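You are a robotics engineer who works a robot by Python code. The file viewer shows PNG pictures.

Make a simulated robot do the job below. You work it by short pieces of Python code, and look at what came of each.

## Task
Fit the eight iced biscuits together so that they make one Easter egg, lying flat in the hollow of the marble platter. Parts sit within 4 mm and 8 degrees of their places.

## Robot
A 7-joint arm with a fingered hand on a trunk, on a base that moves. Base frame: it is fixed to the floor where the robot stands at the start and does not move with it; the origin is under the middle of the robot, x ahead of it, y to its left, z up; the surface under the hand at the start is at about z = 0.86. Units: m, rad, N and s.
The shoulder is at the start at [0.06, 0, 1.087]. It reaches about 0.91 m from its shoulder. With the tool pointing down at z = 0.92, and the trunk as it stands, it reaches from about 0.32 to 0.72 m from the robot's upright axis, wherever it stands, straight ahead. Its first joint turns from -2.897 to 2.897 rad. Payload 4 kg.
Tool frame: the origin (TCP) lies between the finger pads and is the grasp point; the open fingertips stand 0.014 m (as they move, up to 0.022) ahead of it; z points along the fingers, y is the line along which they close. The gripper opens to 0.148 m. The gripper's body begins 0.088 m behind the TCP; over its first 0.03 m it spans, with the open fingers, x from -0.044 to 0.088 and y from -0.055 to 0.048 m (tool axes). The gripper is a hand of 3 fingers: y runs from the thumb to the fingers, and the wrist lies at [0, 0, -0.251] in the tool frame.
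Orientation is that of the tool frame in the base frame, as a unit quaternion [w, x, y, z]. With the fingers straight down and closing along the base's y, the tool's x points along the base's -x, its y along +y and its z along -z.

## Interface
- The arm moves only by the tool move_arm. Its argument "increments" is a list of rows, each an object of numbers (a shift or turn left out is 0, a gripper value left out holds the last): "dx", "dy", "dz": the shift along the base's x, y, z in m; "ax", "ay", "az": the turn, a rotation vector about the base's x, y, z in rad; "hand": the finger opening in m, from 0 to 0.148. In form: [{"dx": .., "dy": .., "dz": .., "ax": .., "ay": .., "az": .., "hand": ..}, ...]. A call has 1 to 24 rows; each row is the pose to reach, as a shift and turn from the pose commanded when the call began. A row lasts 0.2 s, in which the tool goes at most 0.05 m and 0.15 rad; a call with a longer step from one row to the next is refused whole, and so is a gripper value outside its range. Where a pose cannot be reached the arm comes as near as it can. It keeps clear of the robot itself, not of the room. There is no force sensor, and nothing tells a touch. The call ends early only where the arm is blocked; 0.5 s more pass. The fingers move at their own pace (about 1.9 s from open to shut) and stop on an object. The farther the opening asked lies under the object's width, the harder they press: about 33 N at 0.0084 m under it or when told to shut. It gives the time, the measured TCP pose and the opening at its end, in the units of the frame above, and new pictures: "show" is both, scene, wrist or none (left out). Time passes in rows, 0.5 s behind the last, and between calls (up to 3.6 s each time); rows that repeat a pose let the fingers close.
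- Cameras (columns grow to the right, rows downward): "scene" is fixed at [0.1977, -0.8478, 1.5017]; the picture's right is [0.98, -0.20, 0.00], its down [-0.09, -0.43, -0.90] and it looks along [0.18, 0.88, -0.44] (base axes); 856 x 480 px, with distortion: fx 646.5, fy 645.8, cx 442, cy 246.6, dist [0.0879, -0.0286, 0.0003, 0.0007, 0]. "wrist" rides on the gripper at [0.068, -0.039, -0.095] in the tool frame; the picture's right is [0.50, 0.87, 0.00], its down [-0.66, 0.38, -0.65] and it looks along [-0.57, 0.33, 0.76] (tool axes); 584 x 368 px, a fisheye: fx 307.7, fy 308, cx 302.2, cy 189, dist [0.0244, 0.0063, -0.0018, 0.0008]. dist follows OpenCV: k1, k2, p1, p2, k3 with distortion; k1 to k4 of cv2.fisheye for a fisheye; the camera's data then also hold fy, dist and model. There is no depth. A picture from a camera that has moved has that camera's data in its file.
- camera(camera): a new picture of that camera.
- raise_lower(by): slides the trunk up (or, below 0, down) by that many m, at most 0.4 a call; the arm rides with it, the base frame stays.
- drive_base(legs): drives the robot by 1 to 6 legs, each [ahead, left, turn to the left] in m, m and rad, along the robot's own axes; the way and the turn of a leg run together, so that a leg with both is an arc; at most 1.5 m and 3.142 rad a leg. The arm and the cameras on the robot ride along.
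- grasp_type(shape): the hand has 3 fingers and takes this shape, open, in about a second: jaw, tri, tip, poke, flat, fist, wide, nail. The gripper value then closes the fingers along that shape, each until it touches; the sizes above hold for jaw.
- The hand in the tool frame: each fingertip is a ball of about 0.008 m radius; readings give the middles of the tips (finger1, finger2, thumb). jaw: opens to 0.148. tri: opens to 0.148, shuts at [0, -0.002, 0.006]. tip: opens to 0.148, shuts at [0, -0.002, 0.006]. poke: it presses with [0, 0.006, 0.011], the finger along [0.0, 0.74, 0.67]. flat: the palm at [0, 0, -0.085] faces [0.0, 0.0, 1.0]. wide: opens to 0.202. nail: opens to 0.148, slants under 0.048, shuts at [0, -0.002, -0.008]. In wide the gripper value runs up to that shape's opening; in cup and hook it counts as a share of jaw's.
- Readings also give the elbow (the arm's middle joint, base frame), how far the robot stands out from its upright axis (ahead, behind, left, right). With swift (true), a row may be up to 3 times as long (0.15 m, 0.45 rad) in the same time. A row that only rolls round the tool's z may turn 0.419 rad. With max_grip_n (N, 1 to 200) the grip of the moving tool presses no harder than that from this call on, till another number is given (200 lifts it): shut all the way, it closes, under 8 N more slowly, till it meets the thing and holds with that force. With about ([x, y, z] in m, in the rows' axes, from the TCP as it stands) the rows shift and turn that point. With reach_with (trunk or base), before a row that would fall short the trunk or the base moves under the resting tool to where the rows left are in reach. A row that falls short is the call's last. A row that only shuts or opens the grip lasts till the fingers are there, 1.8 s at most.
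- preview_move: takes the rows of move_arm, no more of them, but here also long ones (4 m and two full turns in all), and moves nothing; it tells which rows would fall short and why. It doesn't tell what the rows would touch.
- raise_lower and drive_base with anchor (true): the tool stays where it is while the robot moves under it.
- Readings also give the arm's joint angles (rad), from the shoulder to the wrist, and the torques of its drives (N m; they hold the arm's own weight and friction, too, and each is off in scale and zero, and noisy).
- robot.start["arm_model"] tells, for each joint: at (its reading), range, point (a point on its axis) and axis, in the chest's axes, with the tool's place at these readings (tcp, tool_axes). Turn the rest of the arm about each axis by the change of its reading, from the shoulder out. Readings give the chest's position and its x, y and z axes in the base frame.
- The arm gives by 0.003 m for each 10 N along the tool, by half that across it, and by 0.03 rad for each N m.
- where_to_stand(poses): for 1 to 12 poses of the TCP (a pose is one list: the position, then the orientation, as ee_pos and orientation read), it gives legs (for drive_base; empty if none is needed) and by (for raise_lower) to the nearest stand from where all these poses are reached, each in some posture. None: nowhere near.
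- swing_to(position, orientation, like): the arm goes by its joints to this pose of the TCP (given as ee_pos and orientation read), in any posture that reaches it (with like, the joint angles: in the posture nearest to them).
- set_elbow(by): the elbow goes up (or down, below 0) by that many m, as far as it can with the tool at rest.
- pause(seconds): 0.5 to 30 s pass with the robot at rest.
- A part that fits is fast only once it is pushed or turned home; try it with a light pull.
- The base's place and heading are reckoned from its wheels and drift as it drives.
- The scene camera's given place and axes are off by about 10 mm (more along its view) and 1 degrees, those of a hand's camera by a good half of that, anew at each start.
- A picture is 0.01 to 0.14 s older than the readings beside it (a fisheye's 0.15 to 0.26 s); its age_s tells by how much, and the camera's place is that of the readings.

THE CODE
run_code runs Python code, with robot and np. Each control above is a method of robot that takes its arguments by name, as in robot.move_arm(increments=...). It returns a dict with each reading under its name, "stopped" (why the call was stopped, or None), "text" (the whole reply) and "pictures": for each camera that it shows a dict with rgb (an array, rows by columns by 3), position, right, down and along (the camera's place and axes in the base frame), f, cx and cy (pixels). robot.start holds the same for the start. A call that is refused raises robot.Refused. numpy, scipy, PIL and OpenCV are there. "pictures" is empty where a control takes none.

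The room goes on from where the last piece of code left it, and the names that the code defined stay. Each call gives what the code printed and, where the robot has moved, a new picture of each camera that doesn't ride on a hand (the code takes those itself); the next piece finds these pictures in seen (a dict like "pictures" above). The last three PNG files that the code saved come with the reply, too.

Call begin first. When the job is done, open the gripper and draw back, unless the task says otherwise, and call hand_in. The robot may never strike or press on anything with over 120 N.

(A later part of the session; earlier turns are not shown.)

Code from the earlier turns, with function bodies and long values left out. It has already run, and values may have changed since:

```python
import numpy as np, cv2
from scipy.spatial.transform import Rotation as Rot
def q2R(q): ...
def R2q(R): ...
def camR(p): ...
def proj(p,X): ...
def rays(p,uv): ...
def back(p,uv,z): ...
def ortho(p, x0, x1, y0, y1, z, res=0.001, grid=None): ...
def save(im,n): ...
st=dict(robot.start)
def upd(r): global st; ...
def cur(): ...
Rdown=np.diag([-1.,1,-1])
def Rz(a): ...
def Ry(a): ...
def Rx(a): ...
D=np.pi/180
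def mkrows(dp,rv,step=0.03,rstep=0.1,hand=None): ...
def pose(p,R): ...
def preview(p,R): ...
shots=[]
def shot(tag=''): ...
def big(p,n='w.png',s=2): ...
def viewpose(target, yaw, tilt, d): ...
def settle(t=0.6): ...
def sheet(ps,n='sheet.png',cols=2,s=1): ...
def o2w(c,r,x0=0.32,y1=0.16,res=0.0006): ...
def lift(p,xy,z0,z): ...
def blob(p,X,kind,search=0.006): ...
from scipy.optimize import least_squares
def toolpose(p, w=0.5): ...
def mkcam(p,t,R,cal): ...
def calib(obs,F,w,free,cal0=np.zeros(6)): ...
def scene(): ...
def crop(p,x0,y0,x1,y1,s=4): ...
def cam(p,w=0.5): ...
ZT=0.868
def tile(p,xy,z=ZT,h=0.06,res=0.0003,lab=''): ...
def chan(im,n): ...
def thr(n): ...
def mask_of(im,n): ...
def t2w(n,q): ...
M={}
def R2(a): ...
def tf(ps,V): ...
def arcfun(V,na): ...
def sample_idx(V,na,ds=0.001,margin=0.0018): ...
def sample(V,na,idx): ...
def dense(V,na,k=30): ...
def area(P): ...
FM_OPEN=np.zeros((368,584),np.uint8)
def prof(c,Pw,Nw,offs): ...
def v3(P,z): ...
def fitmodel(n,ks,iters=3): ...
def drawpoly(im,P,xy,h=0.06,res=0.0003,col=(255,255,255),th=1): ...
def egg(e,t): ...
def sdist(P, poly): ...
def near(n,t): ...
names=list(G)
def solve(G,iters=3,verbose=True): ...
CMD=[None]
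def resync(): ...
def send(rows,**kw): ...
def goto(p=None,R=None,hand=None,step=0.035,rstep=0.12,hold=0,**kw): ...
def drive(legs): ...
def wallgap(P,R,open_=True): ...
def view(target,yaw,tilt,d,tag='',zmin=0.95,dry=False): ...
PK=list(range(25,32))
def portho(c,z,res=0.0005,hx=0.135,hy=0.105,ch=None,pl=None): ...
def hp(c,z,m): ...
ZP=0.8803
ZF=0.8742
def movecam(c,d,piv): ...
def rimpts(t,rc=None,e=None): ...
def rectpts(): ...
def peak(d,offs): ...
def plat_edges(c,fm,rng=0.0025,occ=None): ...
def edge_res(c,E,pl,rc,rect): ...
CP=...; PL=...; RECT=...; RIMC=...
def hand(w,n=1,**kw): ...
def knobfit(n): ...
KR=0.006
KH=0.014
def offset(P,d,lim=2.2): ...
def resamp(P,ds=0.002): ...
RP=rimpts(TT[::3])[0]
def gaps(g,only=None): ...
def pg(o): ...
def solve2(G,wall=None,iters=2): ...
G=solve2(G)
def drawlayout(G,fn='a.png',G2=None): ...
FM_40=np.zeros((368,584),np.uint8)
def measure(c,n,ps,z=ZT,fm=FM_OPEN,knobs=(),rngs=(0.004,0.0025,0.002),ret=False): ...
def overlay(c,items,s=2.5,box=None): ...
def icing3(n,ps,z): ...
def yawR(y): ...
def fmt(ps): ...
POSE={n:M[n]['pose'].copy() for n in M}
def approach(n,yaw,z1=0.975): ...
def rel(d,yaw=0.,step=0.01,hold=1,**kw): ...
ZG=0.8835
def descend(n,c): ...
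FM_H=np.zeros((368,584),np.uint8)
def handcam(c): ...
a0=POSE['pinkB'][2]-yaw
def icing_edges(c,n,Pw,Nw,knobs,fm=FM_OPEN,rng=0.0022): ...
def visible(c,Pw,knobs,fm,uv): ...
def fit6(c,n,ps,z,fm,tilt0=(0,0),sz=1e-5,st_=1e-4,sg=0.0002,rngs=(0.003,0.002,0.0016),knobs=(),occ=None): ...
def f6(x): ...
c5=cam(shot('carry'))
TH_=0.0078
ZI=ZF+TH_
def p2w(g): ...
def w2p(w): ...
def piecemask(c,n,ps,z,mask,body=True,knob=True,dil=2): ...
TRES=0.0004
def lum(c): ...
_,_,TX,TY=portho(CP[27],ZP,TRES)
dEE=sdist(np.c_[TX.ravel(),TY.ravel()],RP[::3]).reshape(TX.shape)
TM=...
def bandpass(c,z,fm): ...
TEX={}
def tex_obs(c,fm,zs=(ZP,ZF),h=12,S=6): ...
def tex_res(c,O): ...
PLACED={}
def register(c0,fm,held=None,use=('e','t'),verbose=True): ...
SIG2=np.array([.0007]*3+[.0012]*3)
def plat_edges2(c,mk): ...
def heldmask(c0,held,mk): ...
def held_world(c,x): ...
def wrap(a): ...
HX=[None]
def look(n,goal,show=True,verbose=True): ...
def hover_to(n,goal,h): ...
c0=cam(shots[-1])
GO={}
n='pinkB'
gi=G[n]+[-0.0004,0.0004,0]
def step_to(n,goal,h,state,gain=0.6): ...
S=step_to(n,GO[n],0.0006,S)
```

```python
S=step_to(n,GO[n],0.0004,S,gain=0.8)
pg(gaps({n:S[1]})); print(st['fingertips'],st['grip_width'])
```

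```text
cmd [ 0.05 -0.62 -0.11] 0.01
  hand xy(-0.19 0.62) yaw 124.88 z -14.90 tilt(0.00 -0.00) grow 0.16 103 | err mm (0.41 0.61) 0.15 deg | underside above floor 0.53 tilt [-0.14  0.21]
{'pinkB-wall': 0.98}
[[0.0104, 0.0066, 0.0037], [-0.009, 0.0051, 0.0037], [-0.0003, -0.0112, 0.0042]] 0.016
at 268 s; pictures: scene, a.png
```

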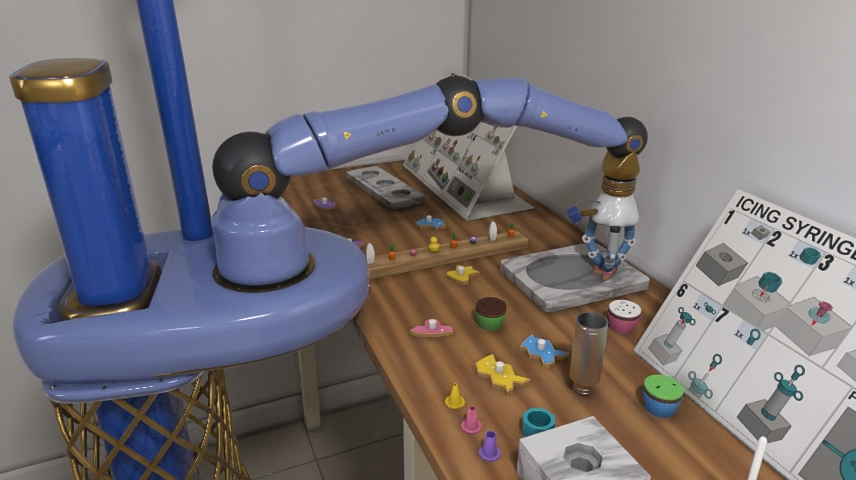

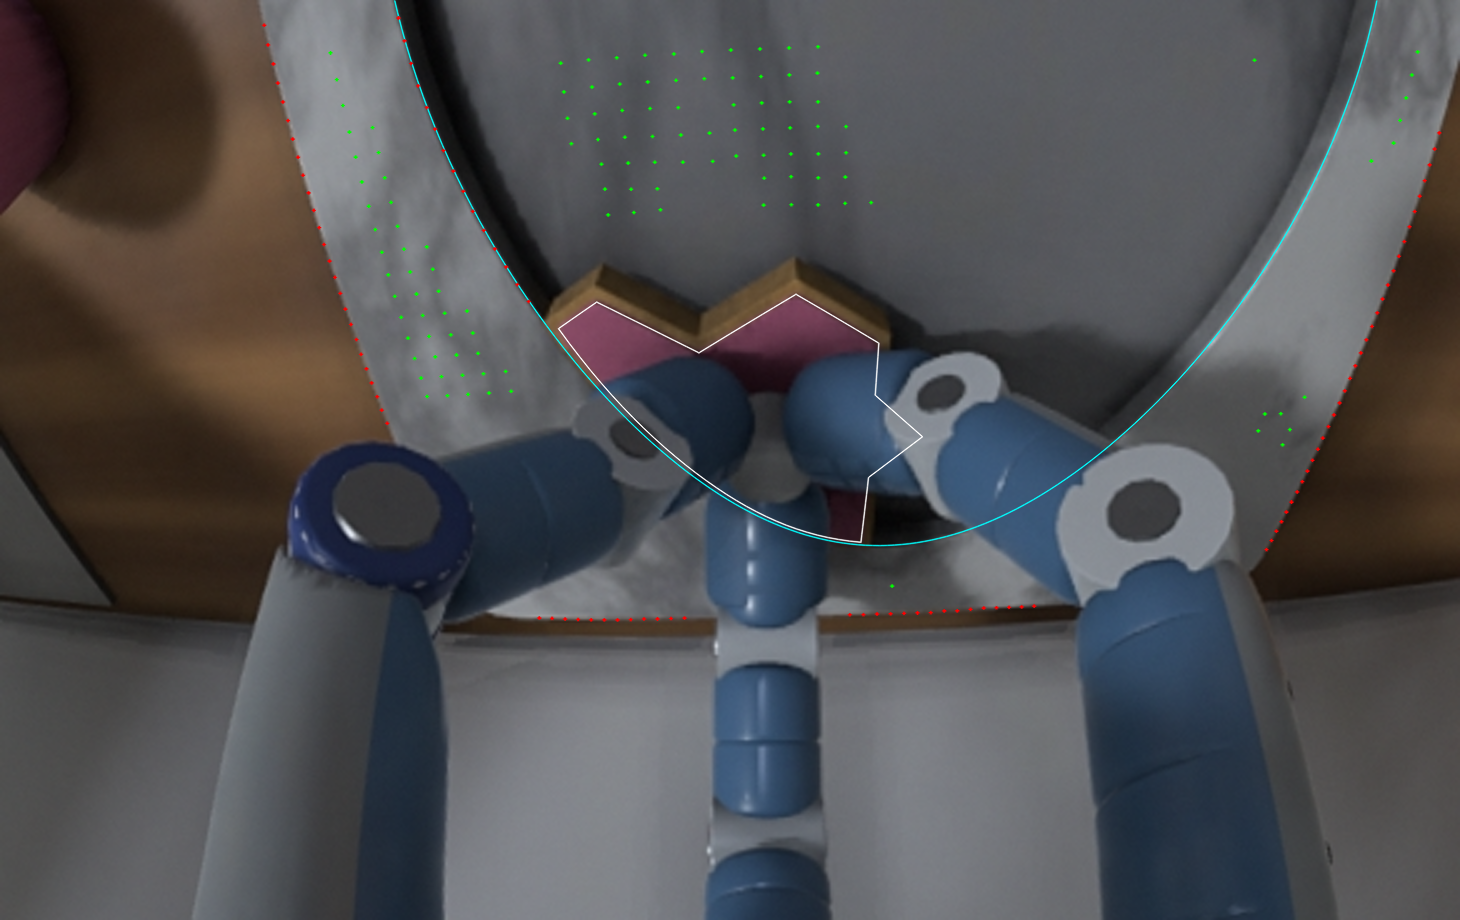

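```python
def settle_in(n,goal,h,S,tol=0.00035,tries=6,gain=0.5):
    for i in range(tries):
        c,g,z,err=S
        if np.linalg.norm(err[:2])<tol and abs(err[2])<0.45*D and abs(z-ZI-h)<0.0008: break
        S=step_to(n,goal,(z-ZI)+(h-(z-ZI))*0.6,S,gain)
    return S
S=settle_in(n,GO[n],0.0003,S)
pg(gaps({n:S[1]}))
```

```text
cmd [ 0.2   0.31 -0.14] 0.08
  hand xy(-0.18 0.60) yaw 124.83 z -14.90 tilt(0.00 -0.00) grow 0.15 103 | err mm (0.39 0.61) 0.20 deg | underside above floor 0.54 tilt [-0.14  0.21]
cmd [ 0.2   0.3  -0.14] 0.1
  hand xy(-0.21 0.64) yaw 124.66 z -14.90 tilt(0.00 0.00) grow 0.13 103 | err mm (-0.71 0.55) -0.14 deg | underside above floor 0.50 tilt [-0.12  0.19]
cmd [-0.35  0.27 -0.12] -0.07
  hand xy(-0.15 0.58) yaw 124.74 z -14.90 tilt(-0.00 -0.00) grow 0.15 103 | err mm (-0.97 -0.24) -0.20 deg | underside above floor 0.38 tilt [-0.12  0.16]
cmd [-0.49 -0.12 -0.05] -0.1
  hand xy(-0.17 0.63) yaw 125.17 z -14.90 tilt(-0.00 -0.00) grow 0.15 104 | err mm (0.18 0.29) -0.13 deg | underside above floor 0.32 tilt [-0.12  0.13]
{'pinkB-wall': 0.99}
at 272 s; pictures: scene, a.png
```

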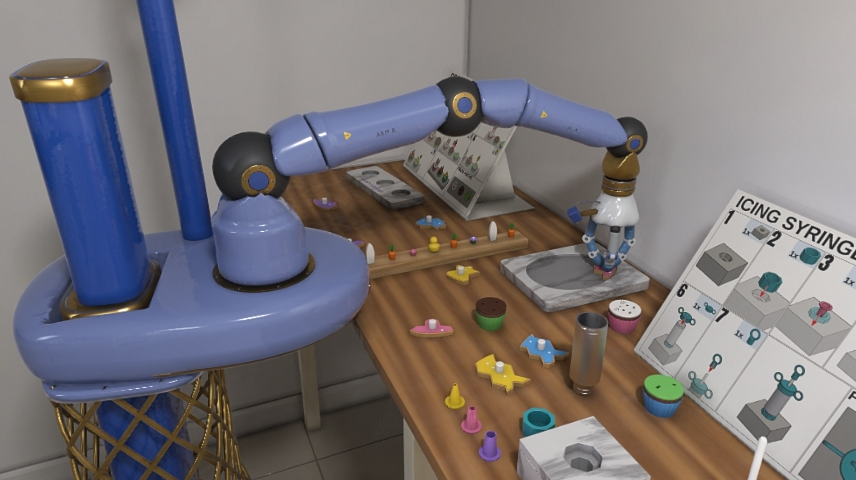

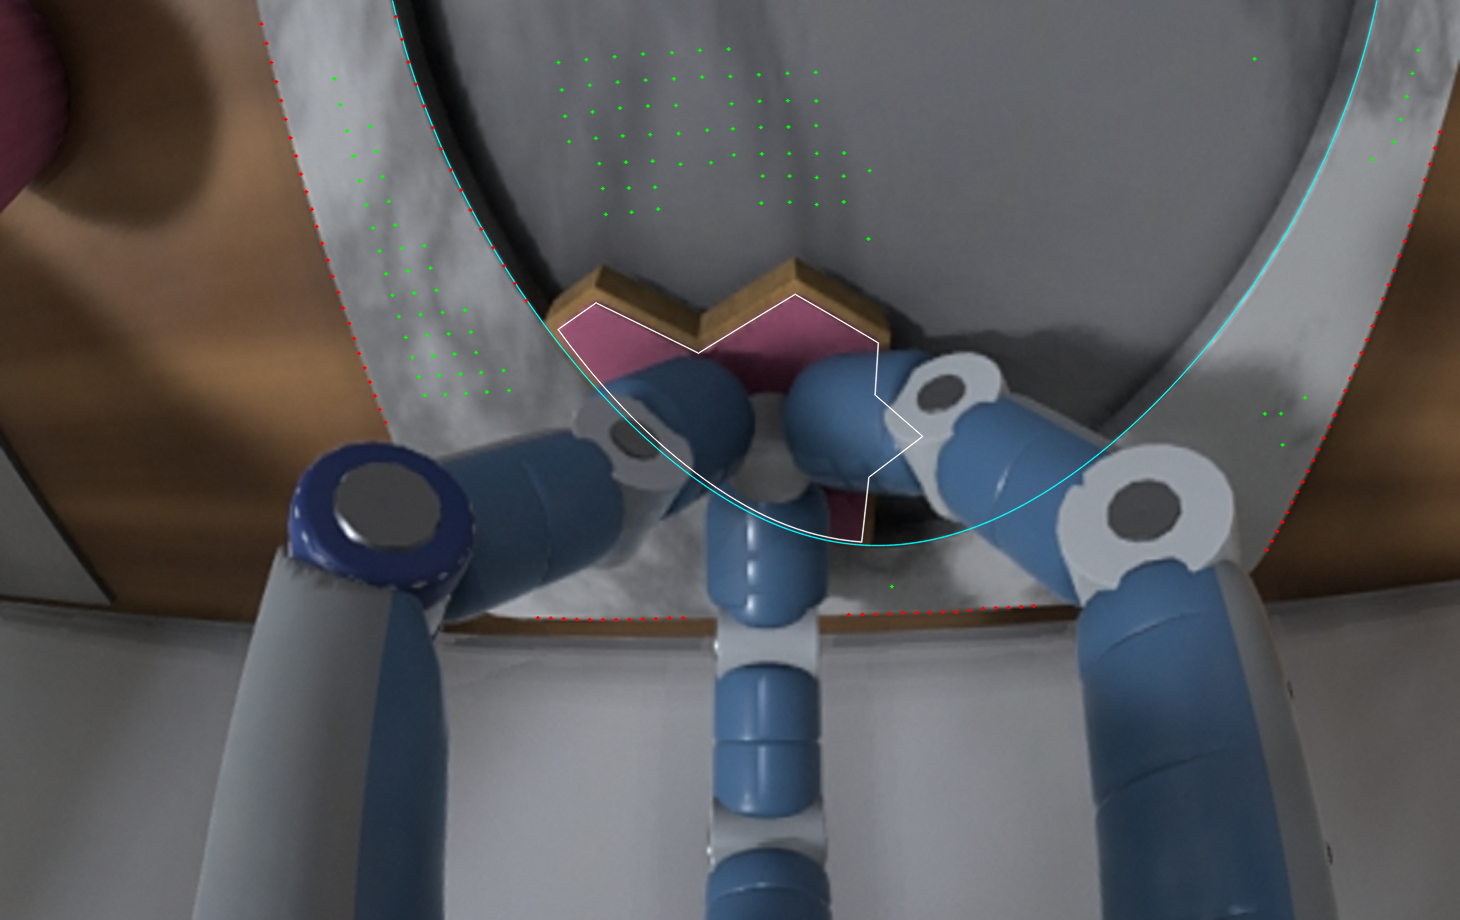

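```python
def check(ns,fm=FM_OPEN,c0=None,show=True,upd_=True):
    if c0 is None: settle(0.5); c0=cam(shot('check'))
    c=register(c0,fm,verbose=False); it=[(v3(tf(PL,RP),ZP),(0,255,255),'line')]; out={}
    for n in ns:
        kn=[np.r_[p2w(g)[:2],ZI] for m,g in PLACED.items() if m!=n]
        x,inf=fit6(c,n,p2w(PLACED[n]),ZI,fm,knobs=kn,rngs=(0.002,0.0016))
        if inf is None: continue
        g=w2p(x[:3]); out[n]=(g,inf['n'],inf['sd'][:3])
        print('  ',n,'off goal (%.2f %.2f) %.2f deg'%(*((g-GO[n])[:2]*1e3),wrap(g[2]-GO[n][2])/D),'n',inf['n'],'mad %.2f grow %.2f'%(inf['mad'],x[6]*1e3))
        if upd_ and inf['n']>60: PLACED[n]=g
        it+=[(inf['line'],(255,255,255),'line')]
    if show: save(overlay(c,it,2.5),'a.png')
    return c,out
def release(n,S):
    PLACED[n]=S[1].copy()
    for w in [0.019,0.027]: hand(w,2)
    rel([0,0,0.016],step=0.004,hold=0)
    rel([0,0,0.016],step=0.008,hand=0.04,hold=2)
    return check([n],FM_40)
c,out=release(n,S); pg(gaps(PLACED))
```

```text
pinkB off goal (-0.16 -0.19) 0.12 deg n 198 mad 0.06 grow 0.17
{'pinkB-wall': 0.99}
at 277 s; pictures: scene, a.png
```

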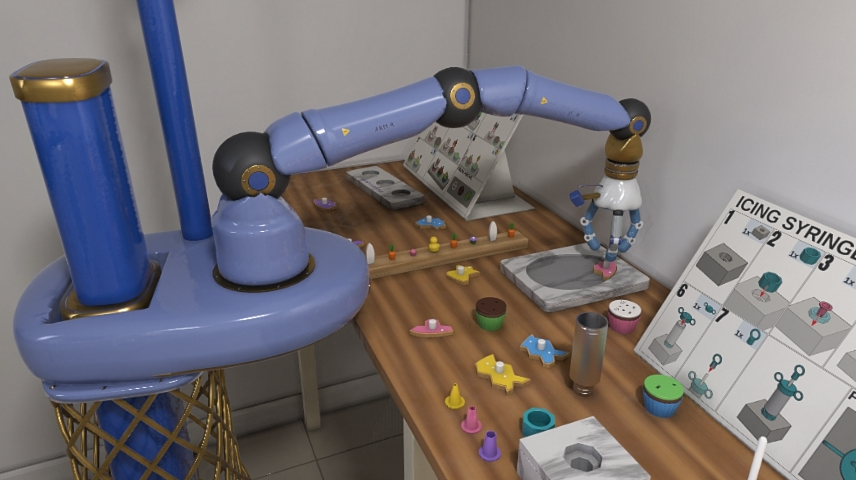

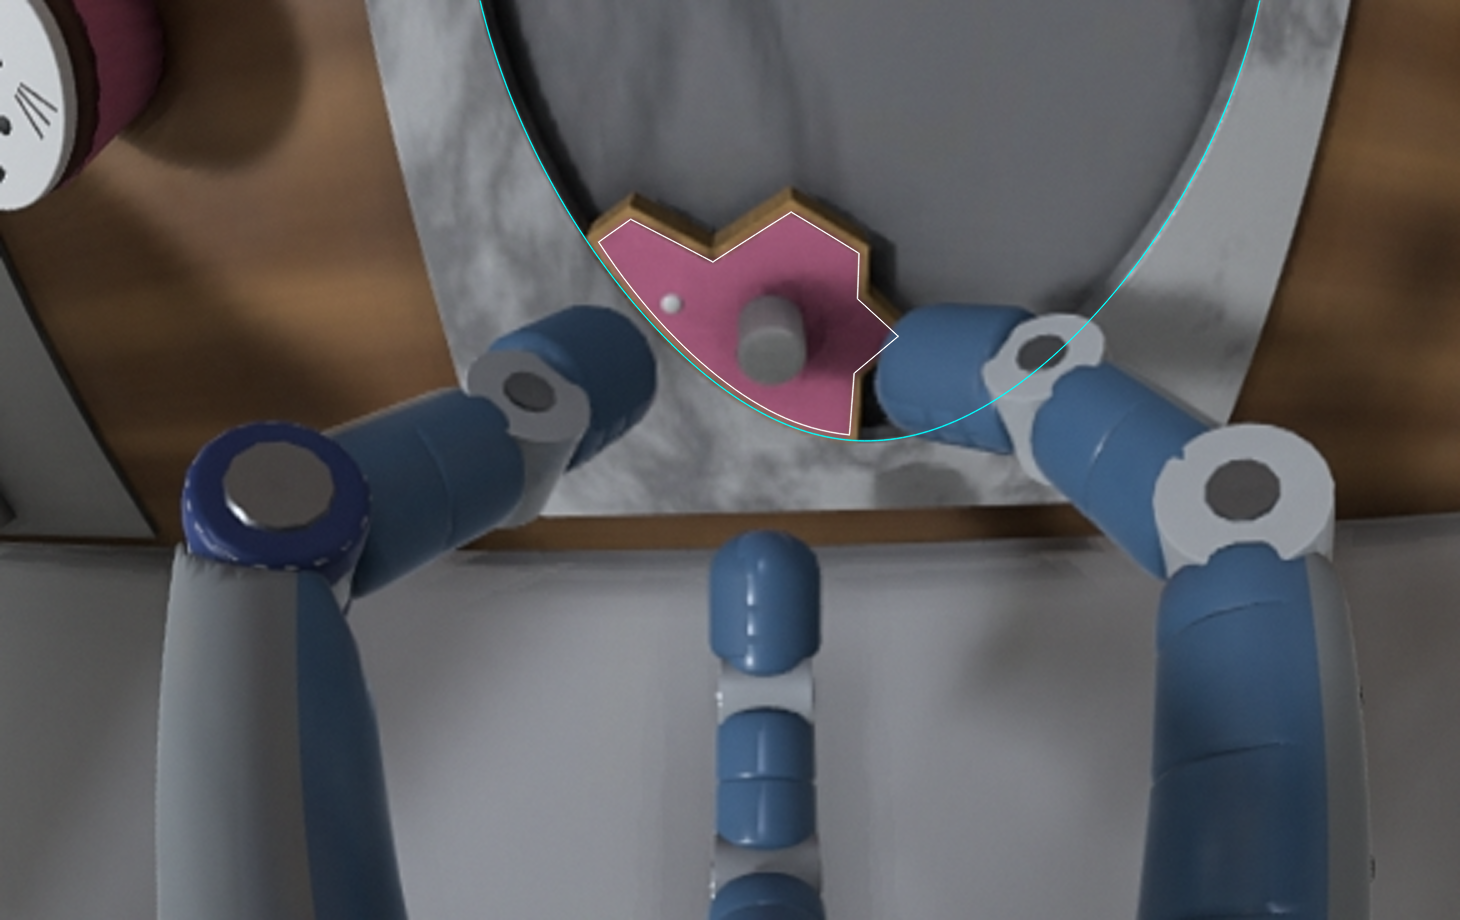

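```python
def knobclear(n,yaw,others,r0=0.0215):
    w=p2w(GO[n])[:2]; best=1
    for a in (150,30,270):
        u=np.array([np.cos((a+yaw)*D),np.sin((a+yaw)*D)])
        for s_ in np.linspace(0,1,12):
            q=w+u*(r0+s_*0.026); zz=0.0105+s_*0.022   # above the icing
            for m in others:
                dr=max(0,np.linalg.norm(q-p2w(GO[m])[:2])-KR); dz=max(0,zz-KH)
                best=min(best,np.hypot(dr,dz)-0.0115)
    return best
order=['pinkB','pinkA','bluA','bluB','purB','purA','yelA','yelB']
for i,n in enumerate(order):
    if i: print(n,'turn',round(wrap(p2w(GO[n])[2]-POSE[n][2])/D),[(y,int(knobclear(n,y,order[:i])*1000)) for y in range(-60,60,10)])
YAW=[-18.3]
def travel(xy,yaw,z=1.0,step=0.03,rstep=0.11,**kw):
    p0=CMD[0][0].copy(); y0=Rot.from_matrix(CMD[0][1]@Rdown.T).as_rotvec()[2]/D; y0+=360*round((YAW[0]-y0)/360)
    P=np.array([xy[0],xy[1],z]); k=int(np.ceil(max(abs(yaw-y0)/110,1e-6)))
    for i in range(1,k+1):
        Pi=p0+(P-p0)*i/k; Ri=yawR(y0+(yaw-y0)*i/k); pv=preview(Pi,Ri)
        if not pv.startswith('every'): raise RuntimeError(pv)
        goto(Pi,Ri,step=step,rstep=rstep,**kw); YAW[0]=y0+(yaw-y0)*i/k
def up(z=1.0,step=0.02):
    p=CMD[0][0]; goto([p[0],p[1],z],step=step)
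p=CMD[0][0]; goto([p[0]-0.03,p[1],0.96],step=0.02)
travel((0.56,0.18),-18,1.01)
travel((0.48,0.13),-172,1.01)
print(st['joint angles'],st['elbow'])
for z in [1.0,0.95,0.8835]: print(preview([*POSE['pinkA'][:2],z],yawR(-172))[:300])
```

```text
pinkA turn 155 [(-60, 16), (-50, 21), (-40, 17), (-30, 13), (-20, 7), (-10, 2), (0, 0), (10, -2), (20, -1), (30, 1), (40, 6), (50, 11)]
bluA turn 163 [(-60, 18), (-50, 14), (-40, 8), (-30, 3), (-20, 0), (-10, -2), (0, -2), (10, 0), (20, 4), (30, 10), (40, 14), (50, 17)]
bluB turn -43 [(-60, 6), (-50, 2), (-40, 0), (-30, 0), (-20, 3), (-10, 8), (0, 14), (10, 14), (20, 14), (30, 18), (40, 16), (50, 11)]
purB turn -53 [(-60, 43), (-50, 43), (-40, 37), (-30, 31), (-20, 27), (-10, 25), (0, 27), (10, 30), (20, 36), (30, 43), (40, 50), (50, 47)]
purA turn 36 [(-60, 3), (-50, 2), (-40, 3), (-30, 7), (-20, 12), (-10, 17), (0, 23), (10, 28), (20, 23), (30, 18), (40, 12), (50, 7)]
yelA turn -14 [(-60, 0), (-50, 4), (-40, 9), (-30, 4), (-20, 0), (-10, -3), (0, -4), (10, -2), (20, 1), (30, -1), (40, -3), (50, -2)]
yelB turn 58 [(-60, 16), (-50, 16), (-40, 14), (-30, 8), (-20, 3), (-10, 0), (0, -1), (10, 0), (20, 0), (30, 1), (40, 5), (50, 10)]
[-0.922, 0.475, -1.15, 2.15, 0.583, 0.871, 0.855] [0.24, 0.2593, 1.4453]
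every row is in reach
fingertips at the last pose, as now bent (base frame): [[0.41, 0.082, 0.996], [0.363, 0.075, 0.996], [0.38, 0.12, 0.995]]
every row is in reach
fingertips at the last pose, as now bent (base frame): [[0.41, 0.082, 0.946], [0.363, 0.075, 0.946], [0.38, 0.12, 0.945]]
every row is in reach
fingertips at the last pose, as now bent (base frame): [[0.41, 0.082, 0.879], [0.363, 0.075, 0.879], [0.38, 0.12, 0.879]]
at 285 s; pictures: scene
```

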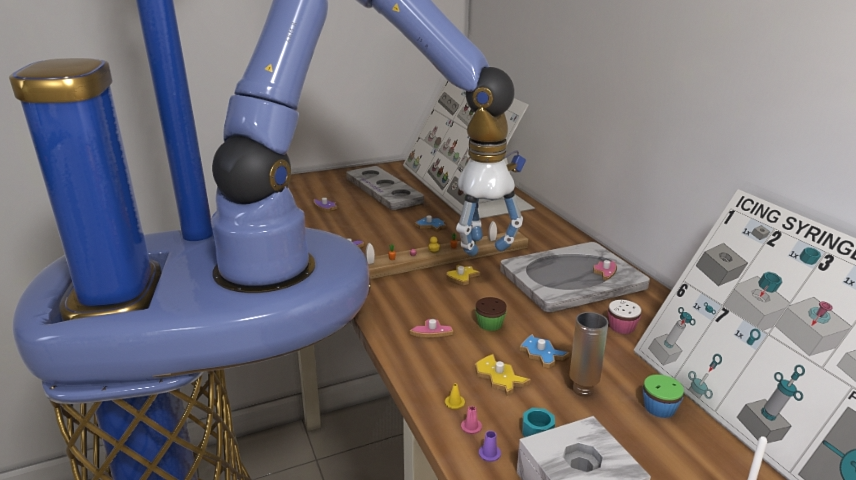

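```python
def measure(c,n,ps,z=ZT,fm=FM_OPEN,knobs=(),rngs=(0.004,0.0025,0.002),ret=False):
    x,inf=fit6(c,n,ps,z,fm,knobs=knobs,rngs=rngs); return (x[:3],inf) if ret else x[:3]
def grip(n,zt=ZT):
    cs=[cam(shots[-1])]
    for w in [0.028,0.021,0.015,0.010]:
        hand(w,2); cs.append(cam(shot('close')))
    settle(0.6); cg=cam(shot('closed')); cs.append(cg)
    zs=[c['t'][2] for c in cs]; print('z',np.round(zs,4),st['grip_width'],st['fingertips'])
    z0=zt-np.mean(zs[2:]); yaw=Rot.from_matrix(cg['R']@Rdown.T).as_rotvec()[2]
    x,inf=fit6(handcam(cg),n,[0,0,POSE[n][2]-yaw],z0,FM_H); print('gripped',f6(x),inf['n'],round(inf['mad'],2))
    rel([0,0,0.012],step=0.004,hold=0); rel([0,0,0.03],step=0.012); settle(0.5); c2=cam(shot('lift')); h=handcam(c2)
    x,inf=fit6(h,n,x[:3],z0,FM_H); print('lifted ',f6(x),inf['n'],round(inf['mad'],2)); HX[0]=x
    xf,_=fit6(h,n,x[:3],z0,FM_H,sz=0.0005,st_=0.04); print('  free ',f6(xf))
    save(np.hstack([overlay(handcam(cg),[],3.5,(190,70,420,270)),overlay(h,[(inf['line'],(255,255,255),'line'),(inf['W'],(0,255,0),'pts')],3.5,(190,70,420,270))]),'b.png')
def pick(n,yaw,z1=1.0):
    travel(POSE[n][:2],yaw,z1,hand=0.04)
    c=approach(n,yaw,z1); c=descend(n,c); d=POSE[n][:2]-c['t'][:2]
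    if np.linalg.norm(d)>0.0013 or abs(c['t'][2]-ZG)>0.0009:
        rel([d[0]*0.7,d[1]*0.7,(ZG-c['t'][2])*0.7]); settle(0.5); c=cam(shot(n+' down')); POSE[n]=measure(c,n,POSE[n],fm=FM_40); print('again',((POSE[n][:2]-c['t'][:2])*1e3).round(1),c['t'][2].round(4))
    grip(n)
pick('pinkA',-183)
```

```text
pinkA (0.3850 0.0942 -0.0°) 219 0.12 tool [0.3811 0.0949 0.9135] cmd [0.3838 0.0933 0.912 ] [[0.0238, 0.0141, 0.0058], [-0.0238, 0.013, 0.0061], [-0.0005, -0.0282, 0.0062]]
Traceback (most recent call last):
  File "code56", line 17, in pick
    c=approach(n,yaw,z1); c=descend(n,c); d=POSE[n][:2]-c['t'][:2]
  File "code41", line 34, in approach
    save(overlay(c,[(icing3(n,ps,ZT),(255,255,255),'line'),(v3(inf['W'],ZT),(0,255,0),'pts')],4,(150,20,460,250)),'a.png')
         ~~~~~~~^^^^^^^^^^^^^^^^^^^^^^^^^^^^^^^^^^^^^^^^^^^^^^^^^^^^^^^^^^^^^^^^^^^^^^^^^^^^^^^^^^^^^^^^^^^^^^^^^
  File "code41", line 18, in overlay
    q=(proj(c,P3)+0.5)*s-0.5
       ~~~~^^^^^^
  File "code2", line 23, in proj
    return np.stack([p['f']*x+p['cx'],p['fy']*y+p['cy']],1).reshape(sh+(2,))
           ~~~~~~~~~~~~~~~~~~~~~~~~~~~~~~~~~~~~~~~~~~~~~~~~~~~~~~~~^^^^^^^^^
ValueError: cannot reshape array of size 584 into shape (219,2)
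at 289 s; pictures: scene
```

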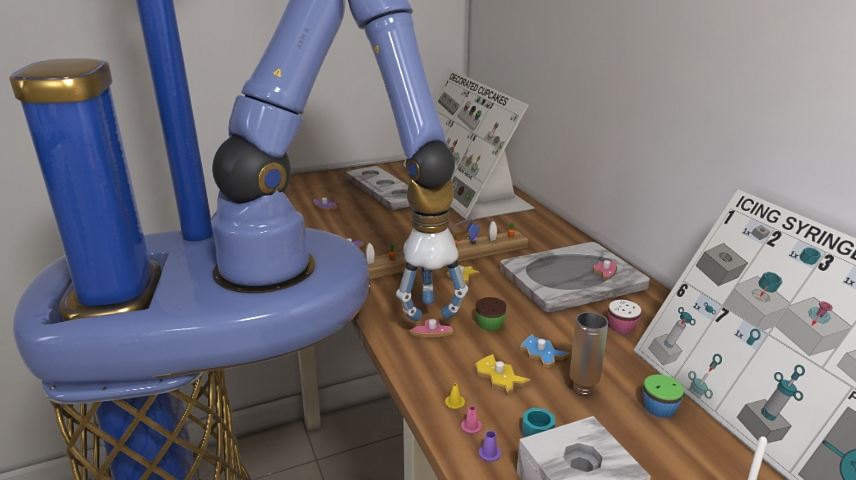

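```python
def approach(n,yaw,z1=0.975):
    ps=POSE[n]
    if CMD[0][0][2]>0.93: goto([ps[0],ps[1],z1],yawR(yaw),hand=0.04)
    goto([ps[0],ps[1],0.912],yawR(yaw),step=0.02); settle()
    c=cam(shot(n+' hover')); ps,inf=measure(c,n,ps,fm=FM_40,ret=True); POSE[n]=ps
    print(n,fmt(ps),inf['n'],round(inf['mad'],2),'tool',c['t'].round(4),'cmd',CMD[0][0].round(4),'tilt',(c['R'][:2,2]/D).round(2))
    save(overlay(c,[(icing3(n,ps,ZT),(255,255,255),'line'),(inf['W'],(0,255,0),'pts')],3,(150,20,460,250)),'a.png')
    return c
def pick2(n,yaw,z1=1.0):
    c=approach(n,yaw,z1); c=descend(n,c); d=POSE[n][:2]-c['t'][:2]
    if np.linalg.norm(d)>0.0013 or abs(c['t'][2]-ZG)>0.0009:
        rel([d[0]*0.7,d[1]*0.7,(ZG-c['t'][2])*0.7]); settle(0.5); c=cam(shot(n+' down')); POSE[n]=measure(c,n,POSE[n],fm=FM_40); print('again',((POSE[n][:2]-c['t'][:2])*1e3).round(1),c['t'][2].round(4))
    grip(n)
def pick(n,yaw,z1=1.0):
    travel(POSE[n][:2],yaw,z1,hand=0.04); pick2(n,yaw,z1)
pick2('pinkA',-183)
```

```text
pinkA (0.3855 0.0932 -0.1°) 211 0.1 tool [0.3836 0.0934 0.9124] cmd [0.385  0.0942 0.912 ] tilt [ 0.2 -0.1]
low (0.3847 0.0940 -0.5°) 168 0.07 off mm [-0.5 -0.5] tool [0.3852 0.0945 0.8969] cmd [0.3868 0.094  0.8966]
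down (0.3853 0.0944 -0.5°) 133 0.13 off mm [-0.5  0. ] tool [0.3859 0.0944 0.8847] cmd [0.3863 0.0936 0.8833] tilt [ 2.6 -1.1]
again [-0.8 -0.3] 0.884
z [0.884  0.8845 0.8842 0.8842 0.8842 0.8842] 0.0195 [[0.0089, 0.0056, 0.0023], [-0.0089, 0.0064, 0.0013], [0.0, -0.0123, 0.0027]]
gripped xy(-0.03 0.18) yaw -173.89 z -16.18 tilt(-0.00 -0.00) grow -0.16 101 0.07
lifted  xy(-0.29 -0.02) yaw -173.68 z -16.18 tilt(-0.00 -0.00) grow -0.13 102 0.09
  free  xy(-0.16 -0.01) yaw -173.94 z -16.30 tilt(-0.35 -0.38) grow -0.10
at 301 s; pictures: scene, a.png, b.png
```

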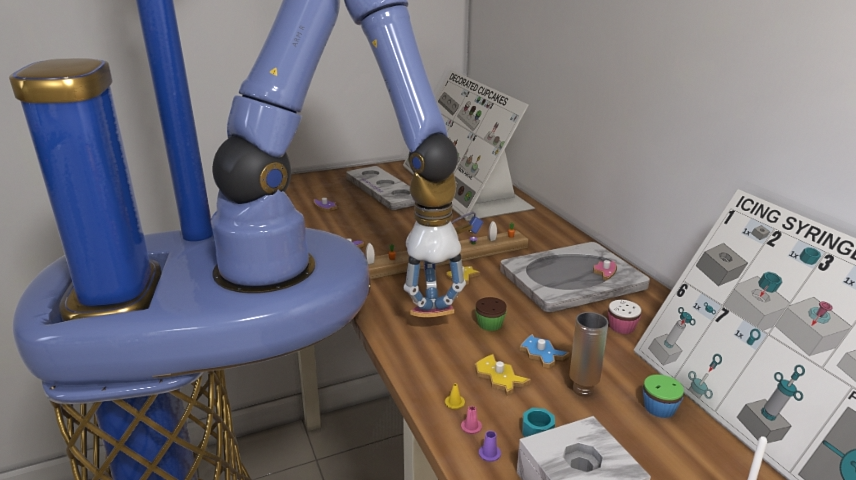

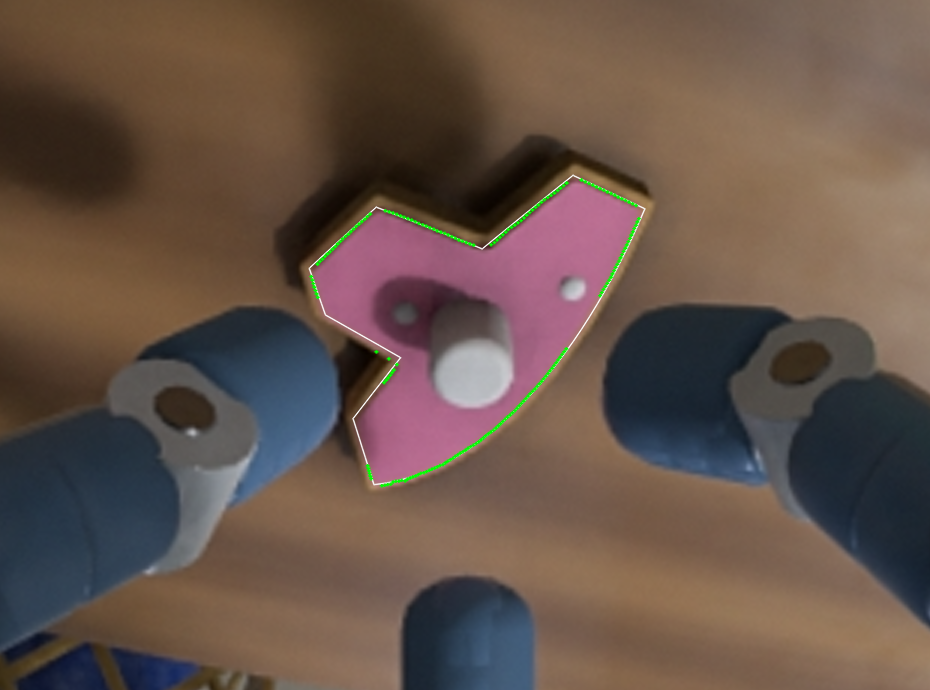

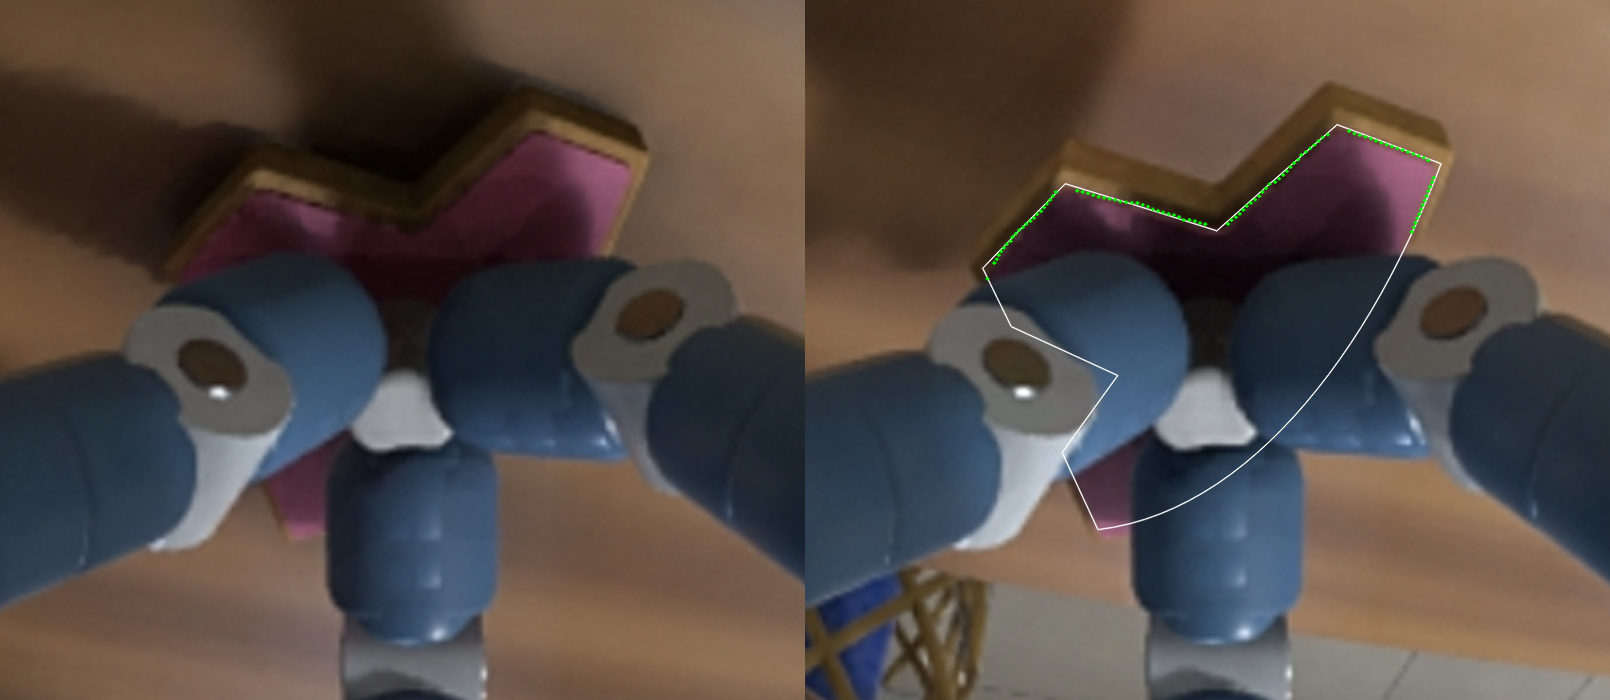

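```python
n='pinkA'
def inhand(n):
    c=cam(shot('hold')); h=handcam(c); x,inf=fit6(h,n,HX[0][:3],HX[0][3],FM_H); HX[0]=x
    xf,_=fit6(h,n,x[:3],x[3],FM_H,sz=0.0005,st_=0.04); print(f6(x),inf['n'],'| free',f6(xf)); return c
for i in range(2): settle(4); inhand(n)
```

```text
xy(-0.26 -0.05) yaw -173.96 z -16.18 tilt(-0.00 -0.00) grow -0.14 101 | free xy(0.08 0.11) yaw -174.24 z -16.21 tilt(0.67 -1.64) grow -0.07
xy(-0.34 -0.19) yaw -173.64 z -16.18 tilt(-0.00 -0.00) grow -0.16 102 | free xy(0.02 -0.03) yaw -174.01 z -16.23 tilt(0.45 -1.74) grow -0.09
at 309 s; pictures: scene
```

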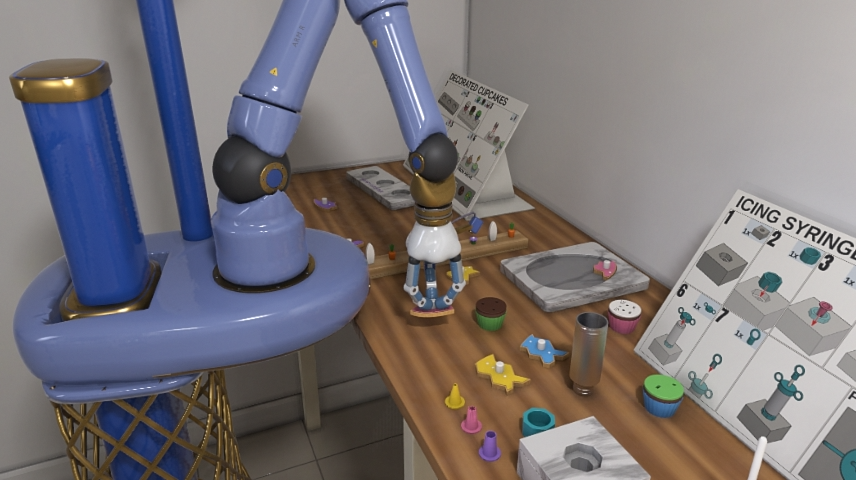

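```python
up(0.97)
travel((0.48,0.18),-183,0.97,step=0.025)
travel((0.68,0.25),-31,0.965,step=0.025,rstep=0.09); settle(0.5); inhand(n)
def look(n,goal,show=True,verbose=True):
    settle(0.5); c0=cam(shot(n+' look'))
    x,inf=fit6(handcam(c0),n,HX[0][:3],HX[0][3],FM_H); HX[0]=x
    c=register(c0,FM_H,(n,x),verbose=verbose); w,z=held_world(c,x); g=w2p(w)
    err=np.r_[p2w(goal)[:2]-w[:2],wrap(goal[2]-g[2])]
    gp=gaps({**PLACED,n:g},only=n)
    print('  hand',f6(x),inf['n'],'| err (%.2f %.2f) %.2f deg | h %.2f'%(err[0]*1e3,err[1]*1e3,err[2]/D,(z-ZI)*1e3),'| gaps',{(a if a!=n else b):round(float(v)*1e3,1) for (a,b),v in gp.items()})
    c['mingap']=min(gp.values())
    if show:
        it=[(v3(tf(PL,RP),ZP),(0,255,255),'line'),(v3(tf(w,resamp(dense(M[n]['V'],M[n]['na']))),z),(255,255,255),'line')]
        it+=[(icing3(m,p2w(gg),ZI),(255,255,255),'line') for m,gg in PLACED.items()]
        if c['E']: it.append((back(c,np.array([e[2] for e in c['E']]),ZP),(255,0,0),'pts'))
        if c['O']: it.append((back(c,np.array([o[2] for o in c['O']]),ZP),(0,255,0),'pts'))
        save(overlay(c,it,2.5),'a.png')
    return c,g,z,err
hover_to(n,GO[n],0.016); YAW[0]=-31
S=look(n,GO[n])
```

```text
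xy(-0.34 -0.00) yaw -173.53 z -16.18 tilt(-0.00 -0.00) grow -0.15 102 | free xy(-0.22 0.02) yaw -173.76 z -16.15 tilt(-0.00 -0.74) grow -0.13
hover [0.7509 0.2638 0.9142] -31.9 wall 0.02 every row is in reach

  reg ('e', 't') 94 154 d [-0.03 -0.8  -0.72 -0.09  0.15 -0.31] sd [0.09 0.06 0.07] edge mad 0.07
  hand xy(-0.21 0.12) yaw -173.67 z -16.18 tilt(-0.00 -0.00) grow -0.13 101 | err (-0.49 -1.67) -0.11 deg | h 15.27 | gaps {'pinkB': 2.2, 'wall': -0.8}
at 323 s; pictures: scene, a.png
```

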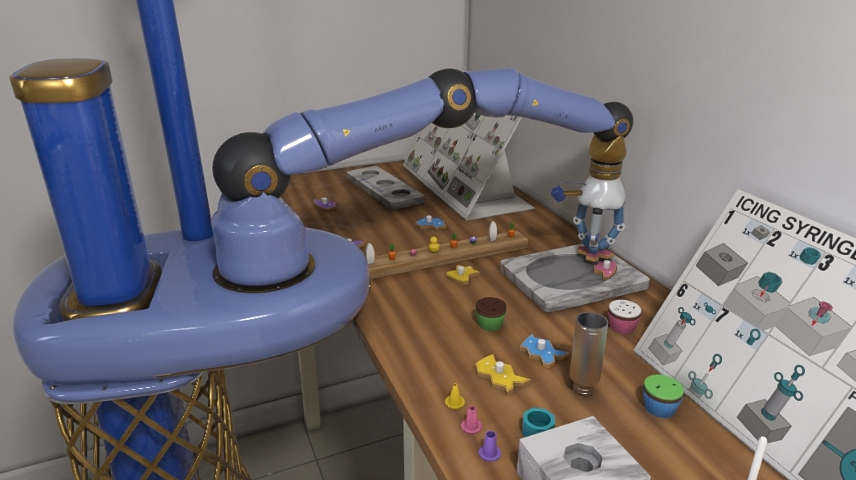

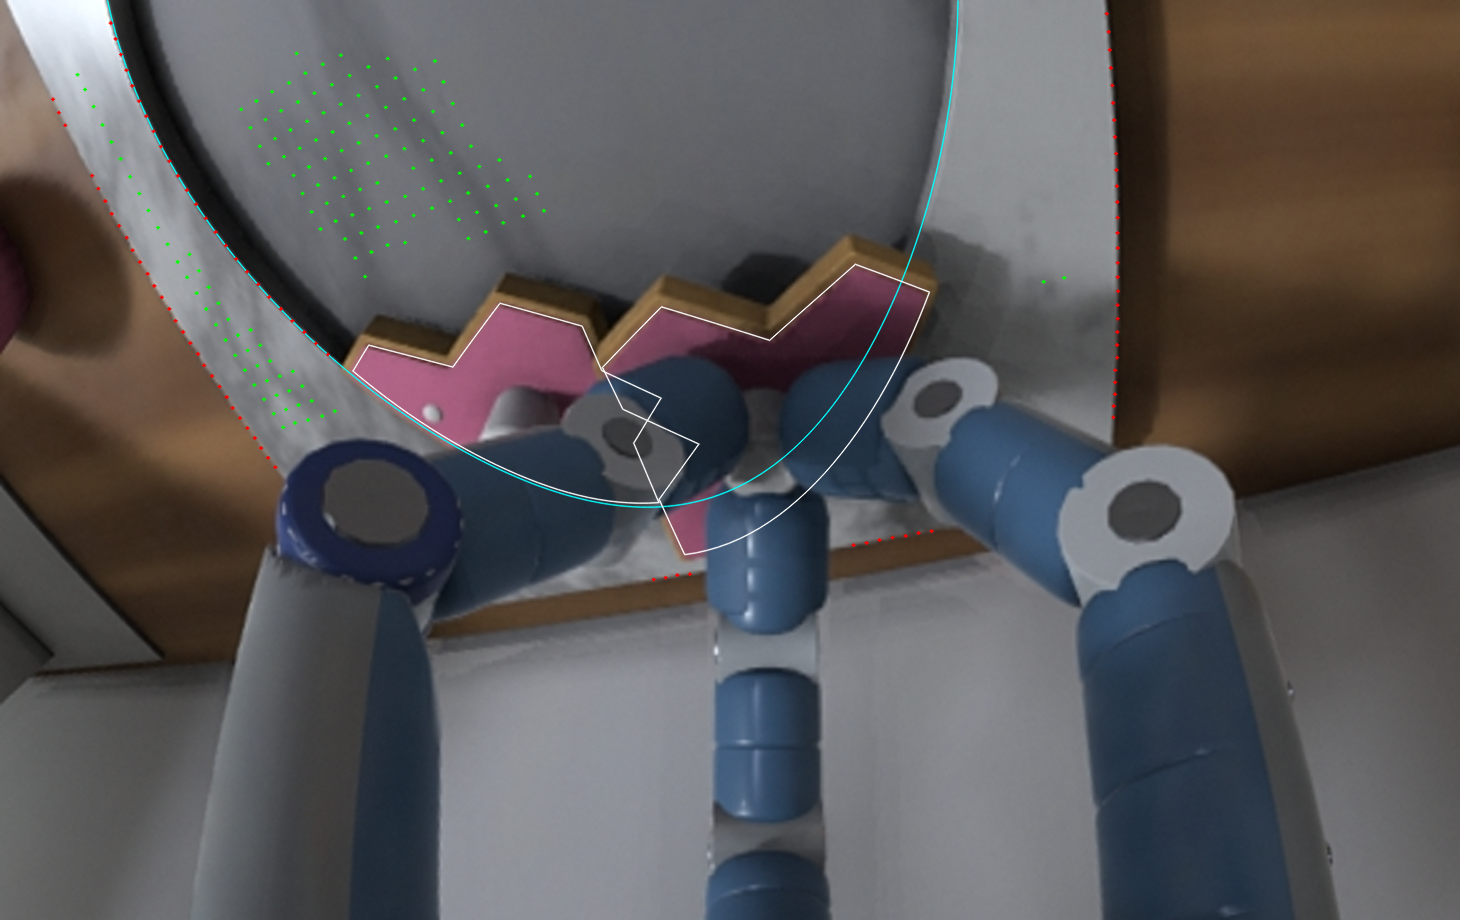

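```python
from scipy.optimize import minimize
def entry_goal(n,lim=0.0007):
    def f(d):
        g=GO[n]+d*[1e-3,1e-3,D]; v=np.array(list(gaps({**PLACED,n:g},only=n).values()))*1e3
        return np.log(np.exp(-v*4).sum())/4+0.35*(d[0]**2+d[1]**2)+0.25*d[2]**2
    s=minimize(f,np.zeros(3),method='Nelder-Mead',options=dict(xatol=0.02,fatol=0.005,initial_simplex=np.vstack([np.zeros(3),np.eye(3)*0.4])))
    g=GO[n]+s.x*[1e-3,1e-3,D]; print('entry goal shift',s.x.round(2)); pg(gaps({**PLACED,n:g},only=n)); return g
def moved(x0):
    x=HX[0]; return np.linalg.norm(x[:2]-x0[:2])*1e3,abs(wrap(x[2]-x0[2]))/D
def insert(n,S=None,gi=None):
    gi=entry_goal(n) if gi is None else gi
    S=look(n,gi,verbose=False)
    if S[2]-ZI>0.012: S=step_to(n,gi,0.0112,S,0.9)
    S=step_to(n,gi,0.0095,S,0.6)
    S=settle_in(n,gi,0.0093,S,tol=0.0005,tries=5)
    x0=HX[0].copy()
    for h in [0.0066,0.0042,0.002]:
        S=step_to(n,gi,h,S,0.5); m=moved(x0)
        if m[0]>0.6 or m[1]>1.2: print('SHIFT IN HAND',m); return S,False
    return S,True
S,ok=insert(n)
```

```text
entry goal shift [-0.36 -0.13  0.26]
{'pinkB-pinkA': 1.44, 'pinkA-wall': 1.29}
  hand xy(-0.20 0.12) yaw -173.66 z -16.18 tilt(-0.00 -0.00) grow -0.13 101 | err (-0.93 -1.83) 0.16 deg | h 15.42 | gaps {'pinkB': 2.1, 'wall': -0.8}
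cmd [-0.84 -1.65 -4.22] 0.15
  hand xy(-0.19 0.12) yaw -173.66 z -16.18 tilt(-0.00 -0.00) grow -0.12 101 | err (0.02 -0.25) 0.16 deg | h 11.01 | gaps {'pinkB': 1.6, 'wall': 1.0}
cmd [ 0.01 -0.15 -1.51] 0.1
  hand xy(-0.18 0.12) yaw -173.64 z -16.18 tilt(-0.00 -0.00) grow -0.12 101 | err (0.06 0.67) 0.15 deg | h 9.67 | gaps {'pinkB': 0.8, 'wall': 1.6}
cmd [ 0.03  0.33 -0.22] 0.08
  hand xy(-0.22 0.15) yaw -173.41 z -16.18 tilt(-0.00 -0.00) grow -0.13 102 | err (0.71 -0.69) -0.09 deg | h 9.34 | gaps {'pinkB': 1.7, 'wall': 0.8}
cmd [ 0.35 -0.34 -0.03] -0.04
  hand xy(-0.23 0.16) yaw -173.40 z -16.18 tilt(-0.00 -0.00) grow -0.12 102 | err (0.70 -0.65) -0.09 deg | h 9.32 | gaps {'pinkB': 1.7, 'wall': 0.9}
cmd [ 0.35 -0.33 -0.01] -0.05
  hand xy(-0.22 0.16) yaw -173.42 z -16.18 tilt(-0.00 -0.00) grow -0.13 101 | err (-0.21 0.42) -0.08 deg | h 8.92 | gaps {'pinkB': 1.2, 'wall': 1.2}
cmd [-0.1   0.21 -2.32] -0.04
  hand xy(-0.21 0.16) yaw -173.44 z -16.18 tilt(-0.00 -0.00) grow -0.13 101 | err (-0.49 0.21) -0.04 deg | h 6.63 | gaps {'pinkB': 1.3, 'wall': 0.9}
cmd [-0.24  0.11 -2.43] -0.02
  hand xy(-0.21 0.16) yaw -173.42 z -16.18 tilt(-0.00 -0.00) grow -0.14 101 | err (0.92 -0.15) -0.08 deg | h 3.46 | gaps {'pinkB': 1.1, 'wall': 1.4}
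cmd [ 0.46 -0.08 -1.46] -0.04
  hand xy(-0.20 0.16) yaw -173.43 z -16.18 tilt(-0.00 -0.00) grow -0.13 101 | err (-0.14 0.87) -0.08 deg | h 2.61 | gaps {'pinkB': 0.8, 'wall': 1.4}
at 332 s; pictures: scene, a.png
```

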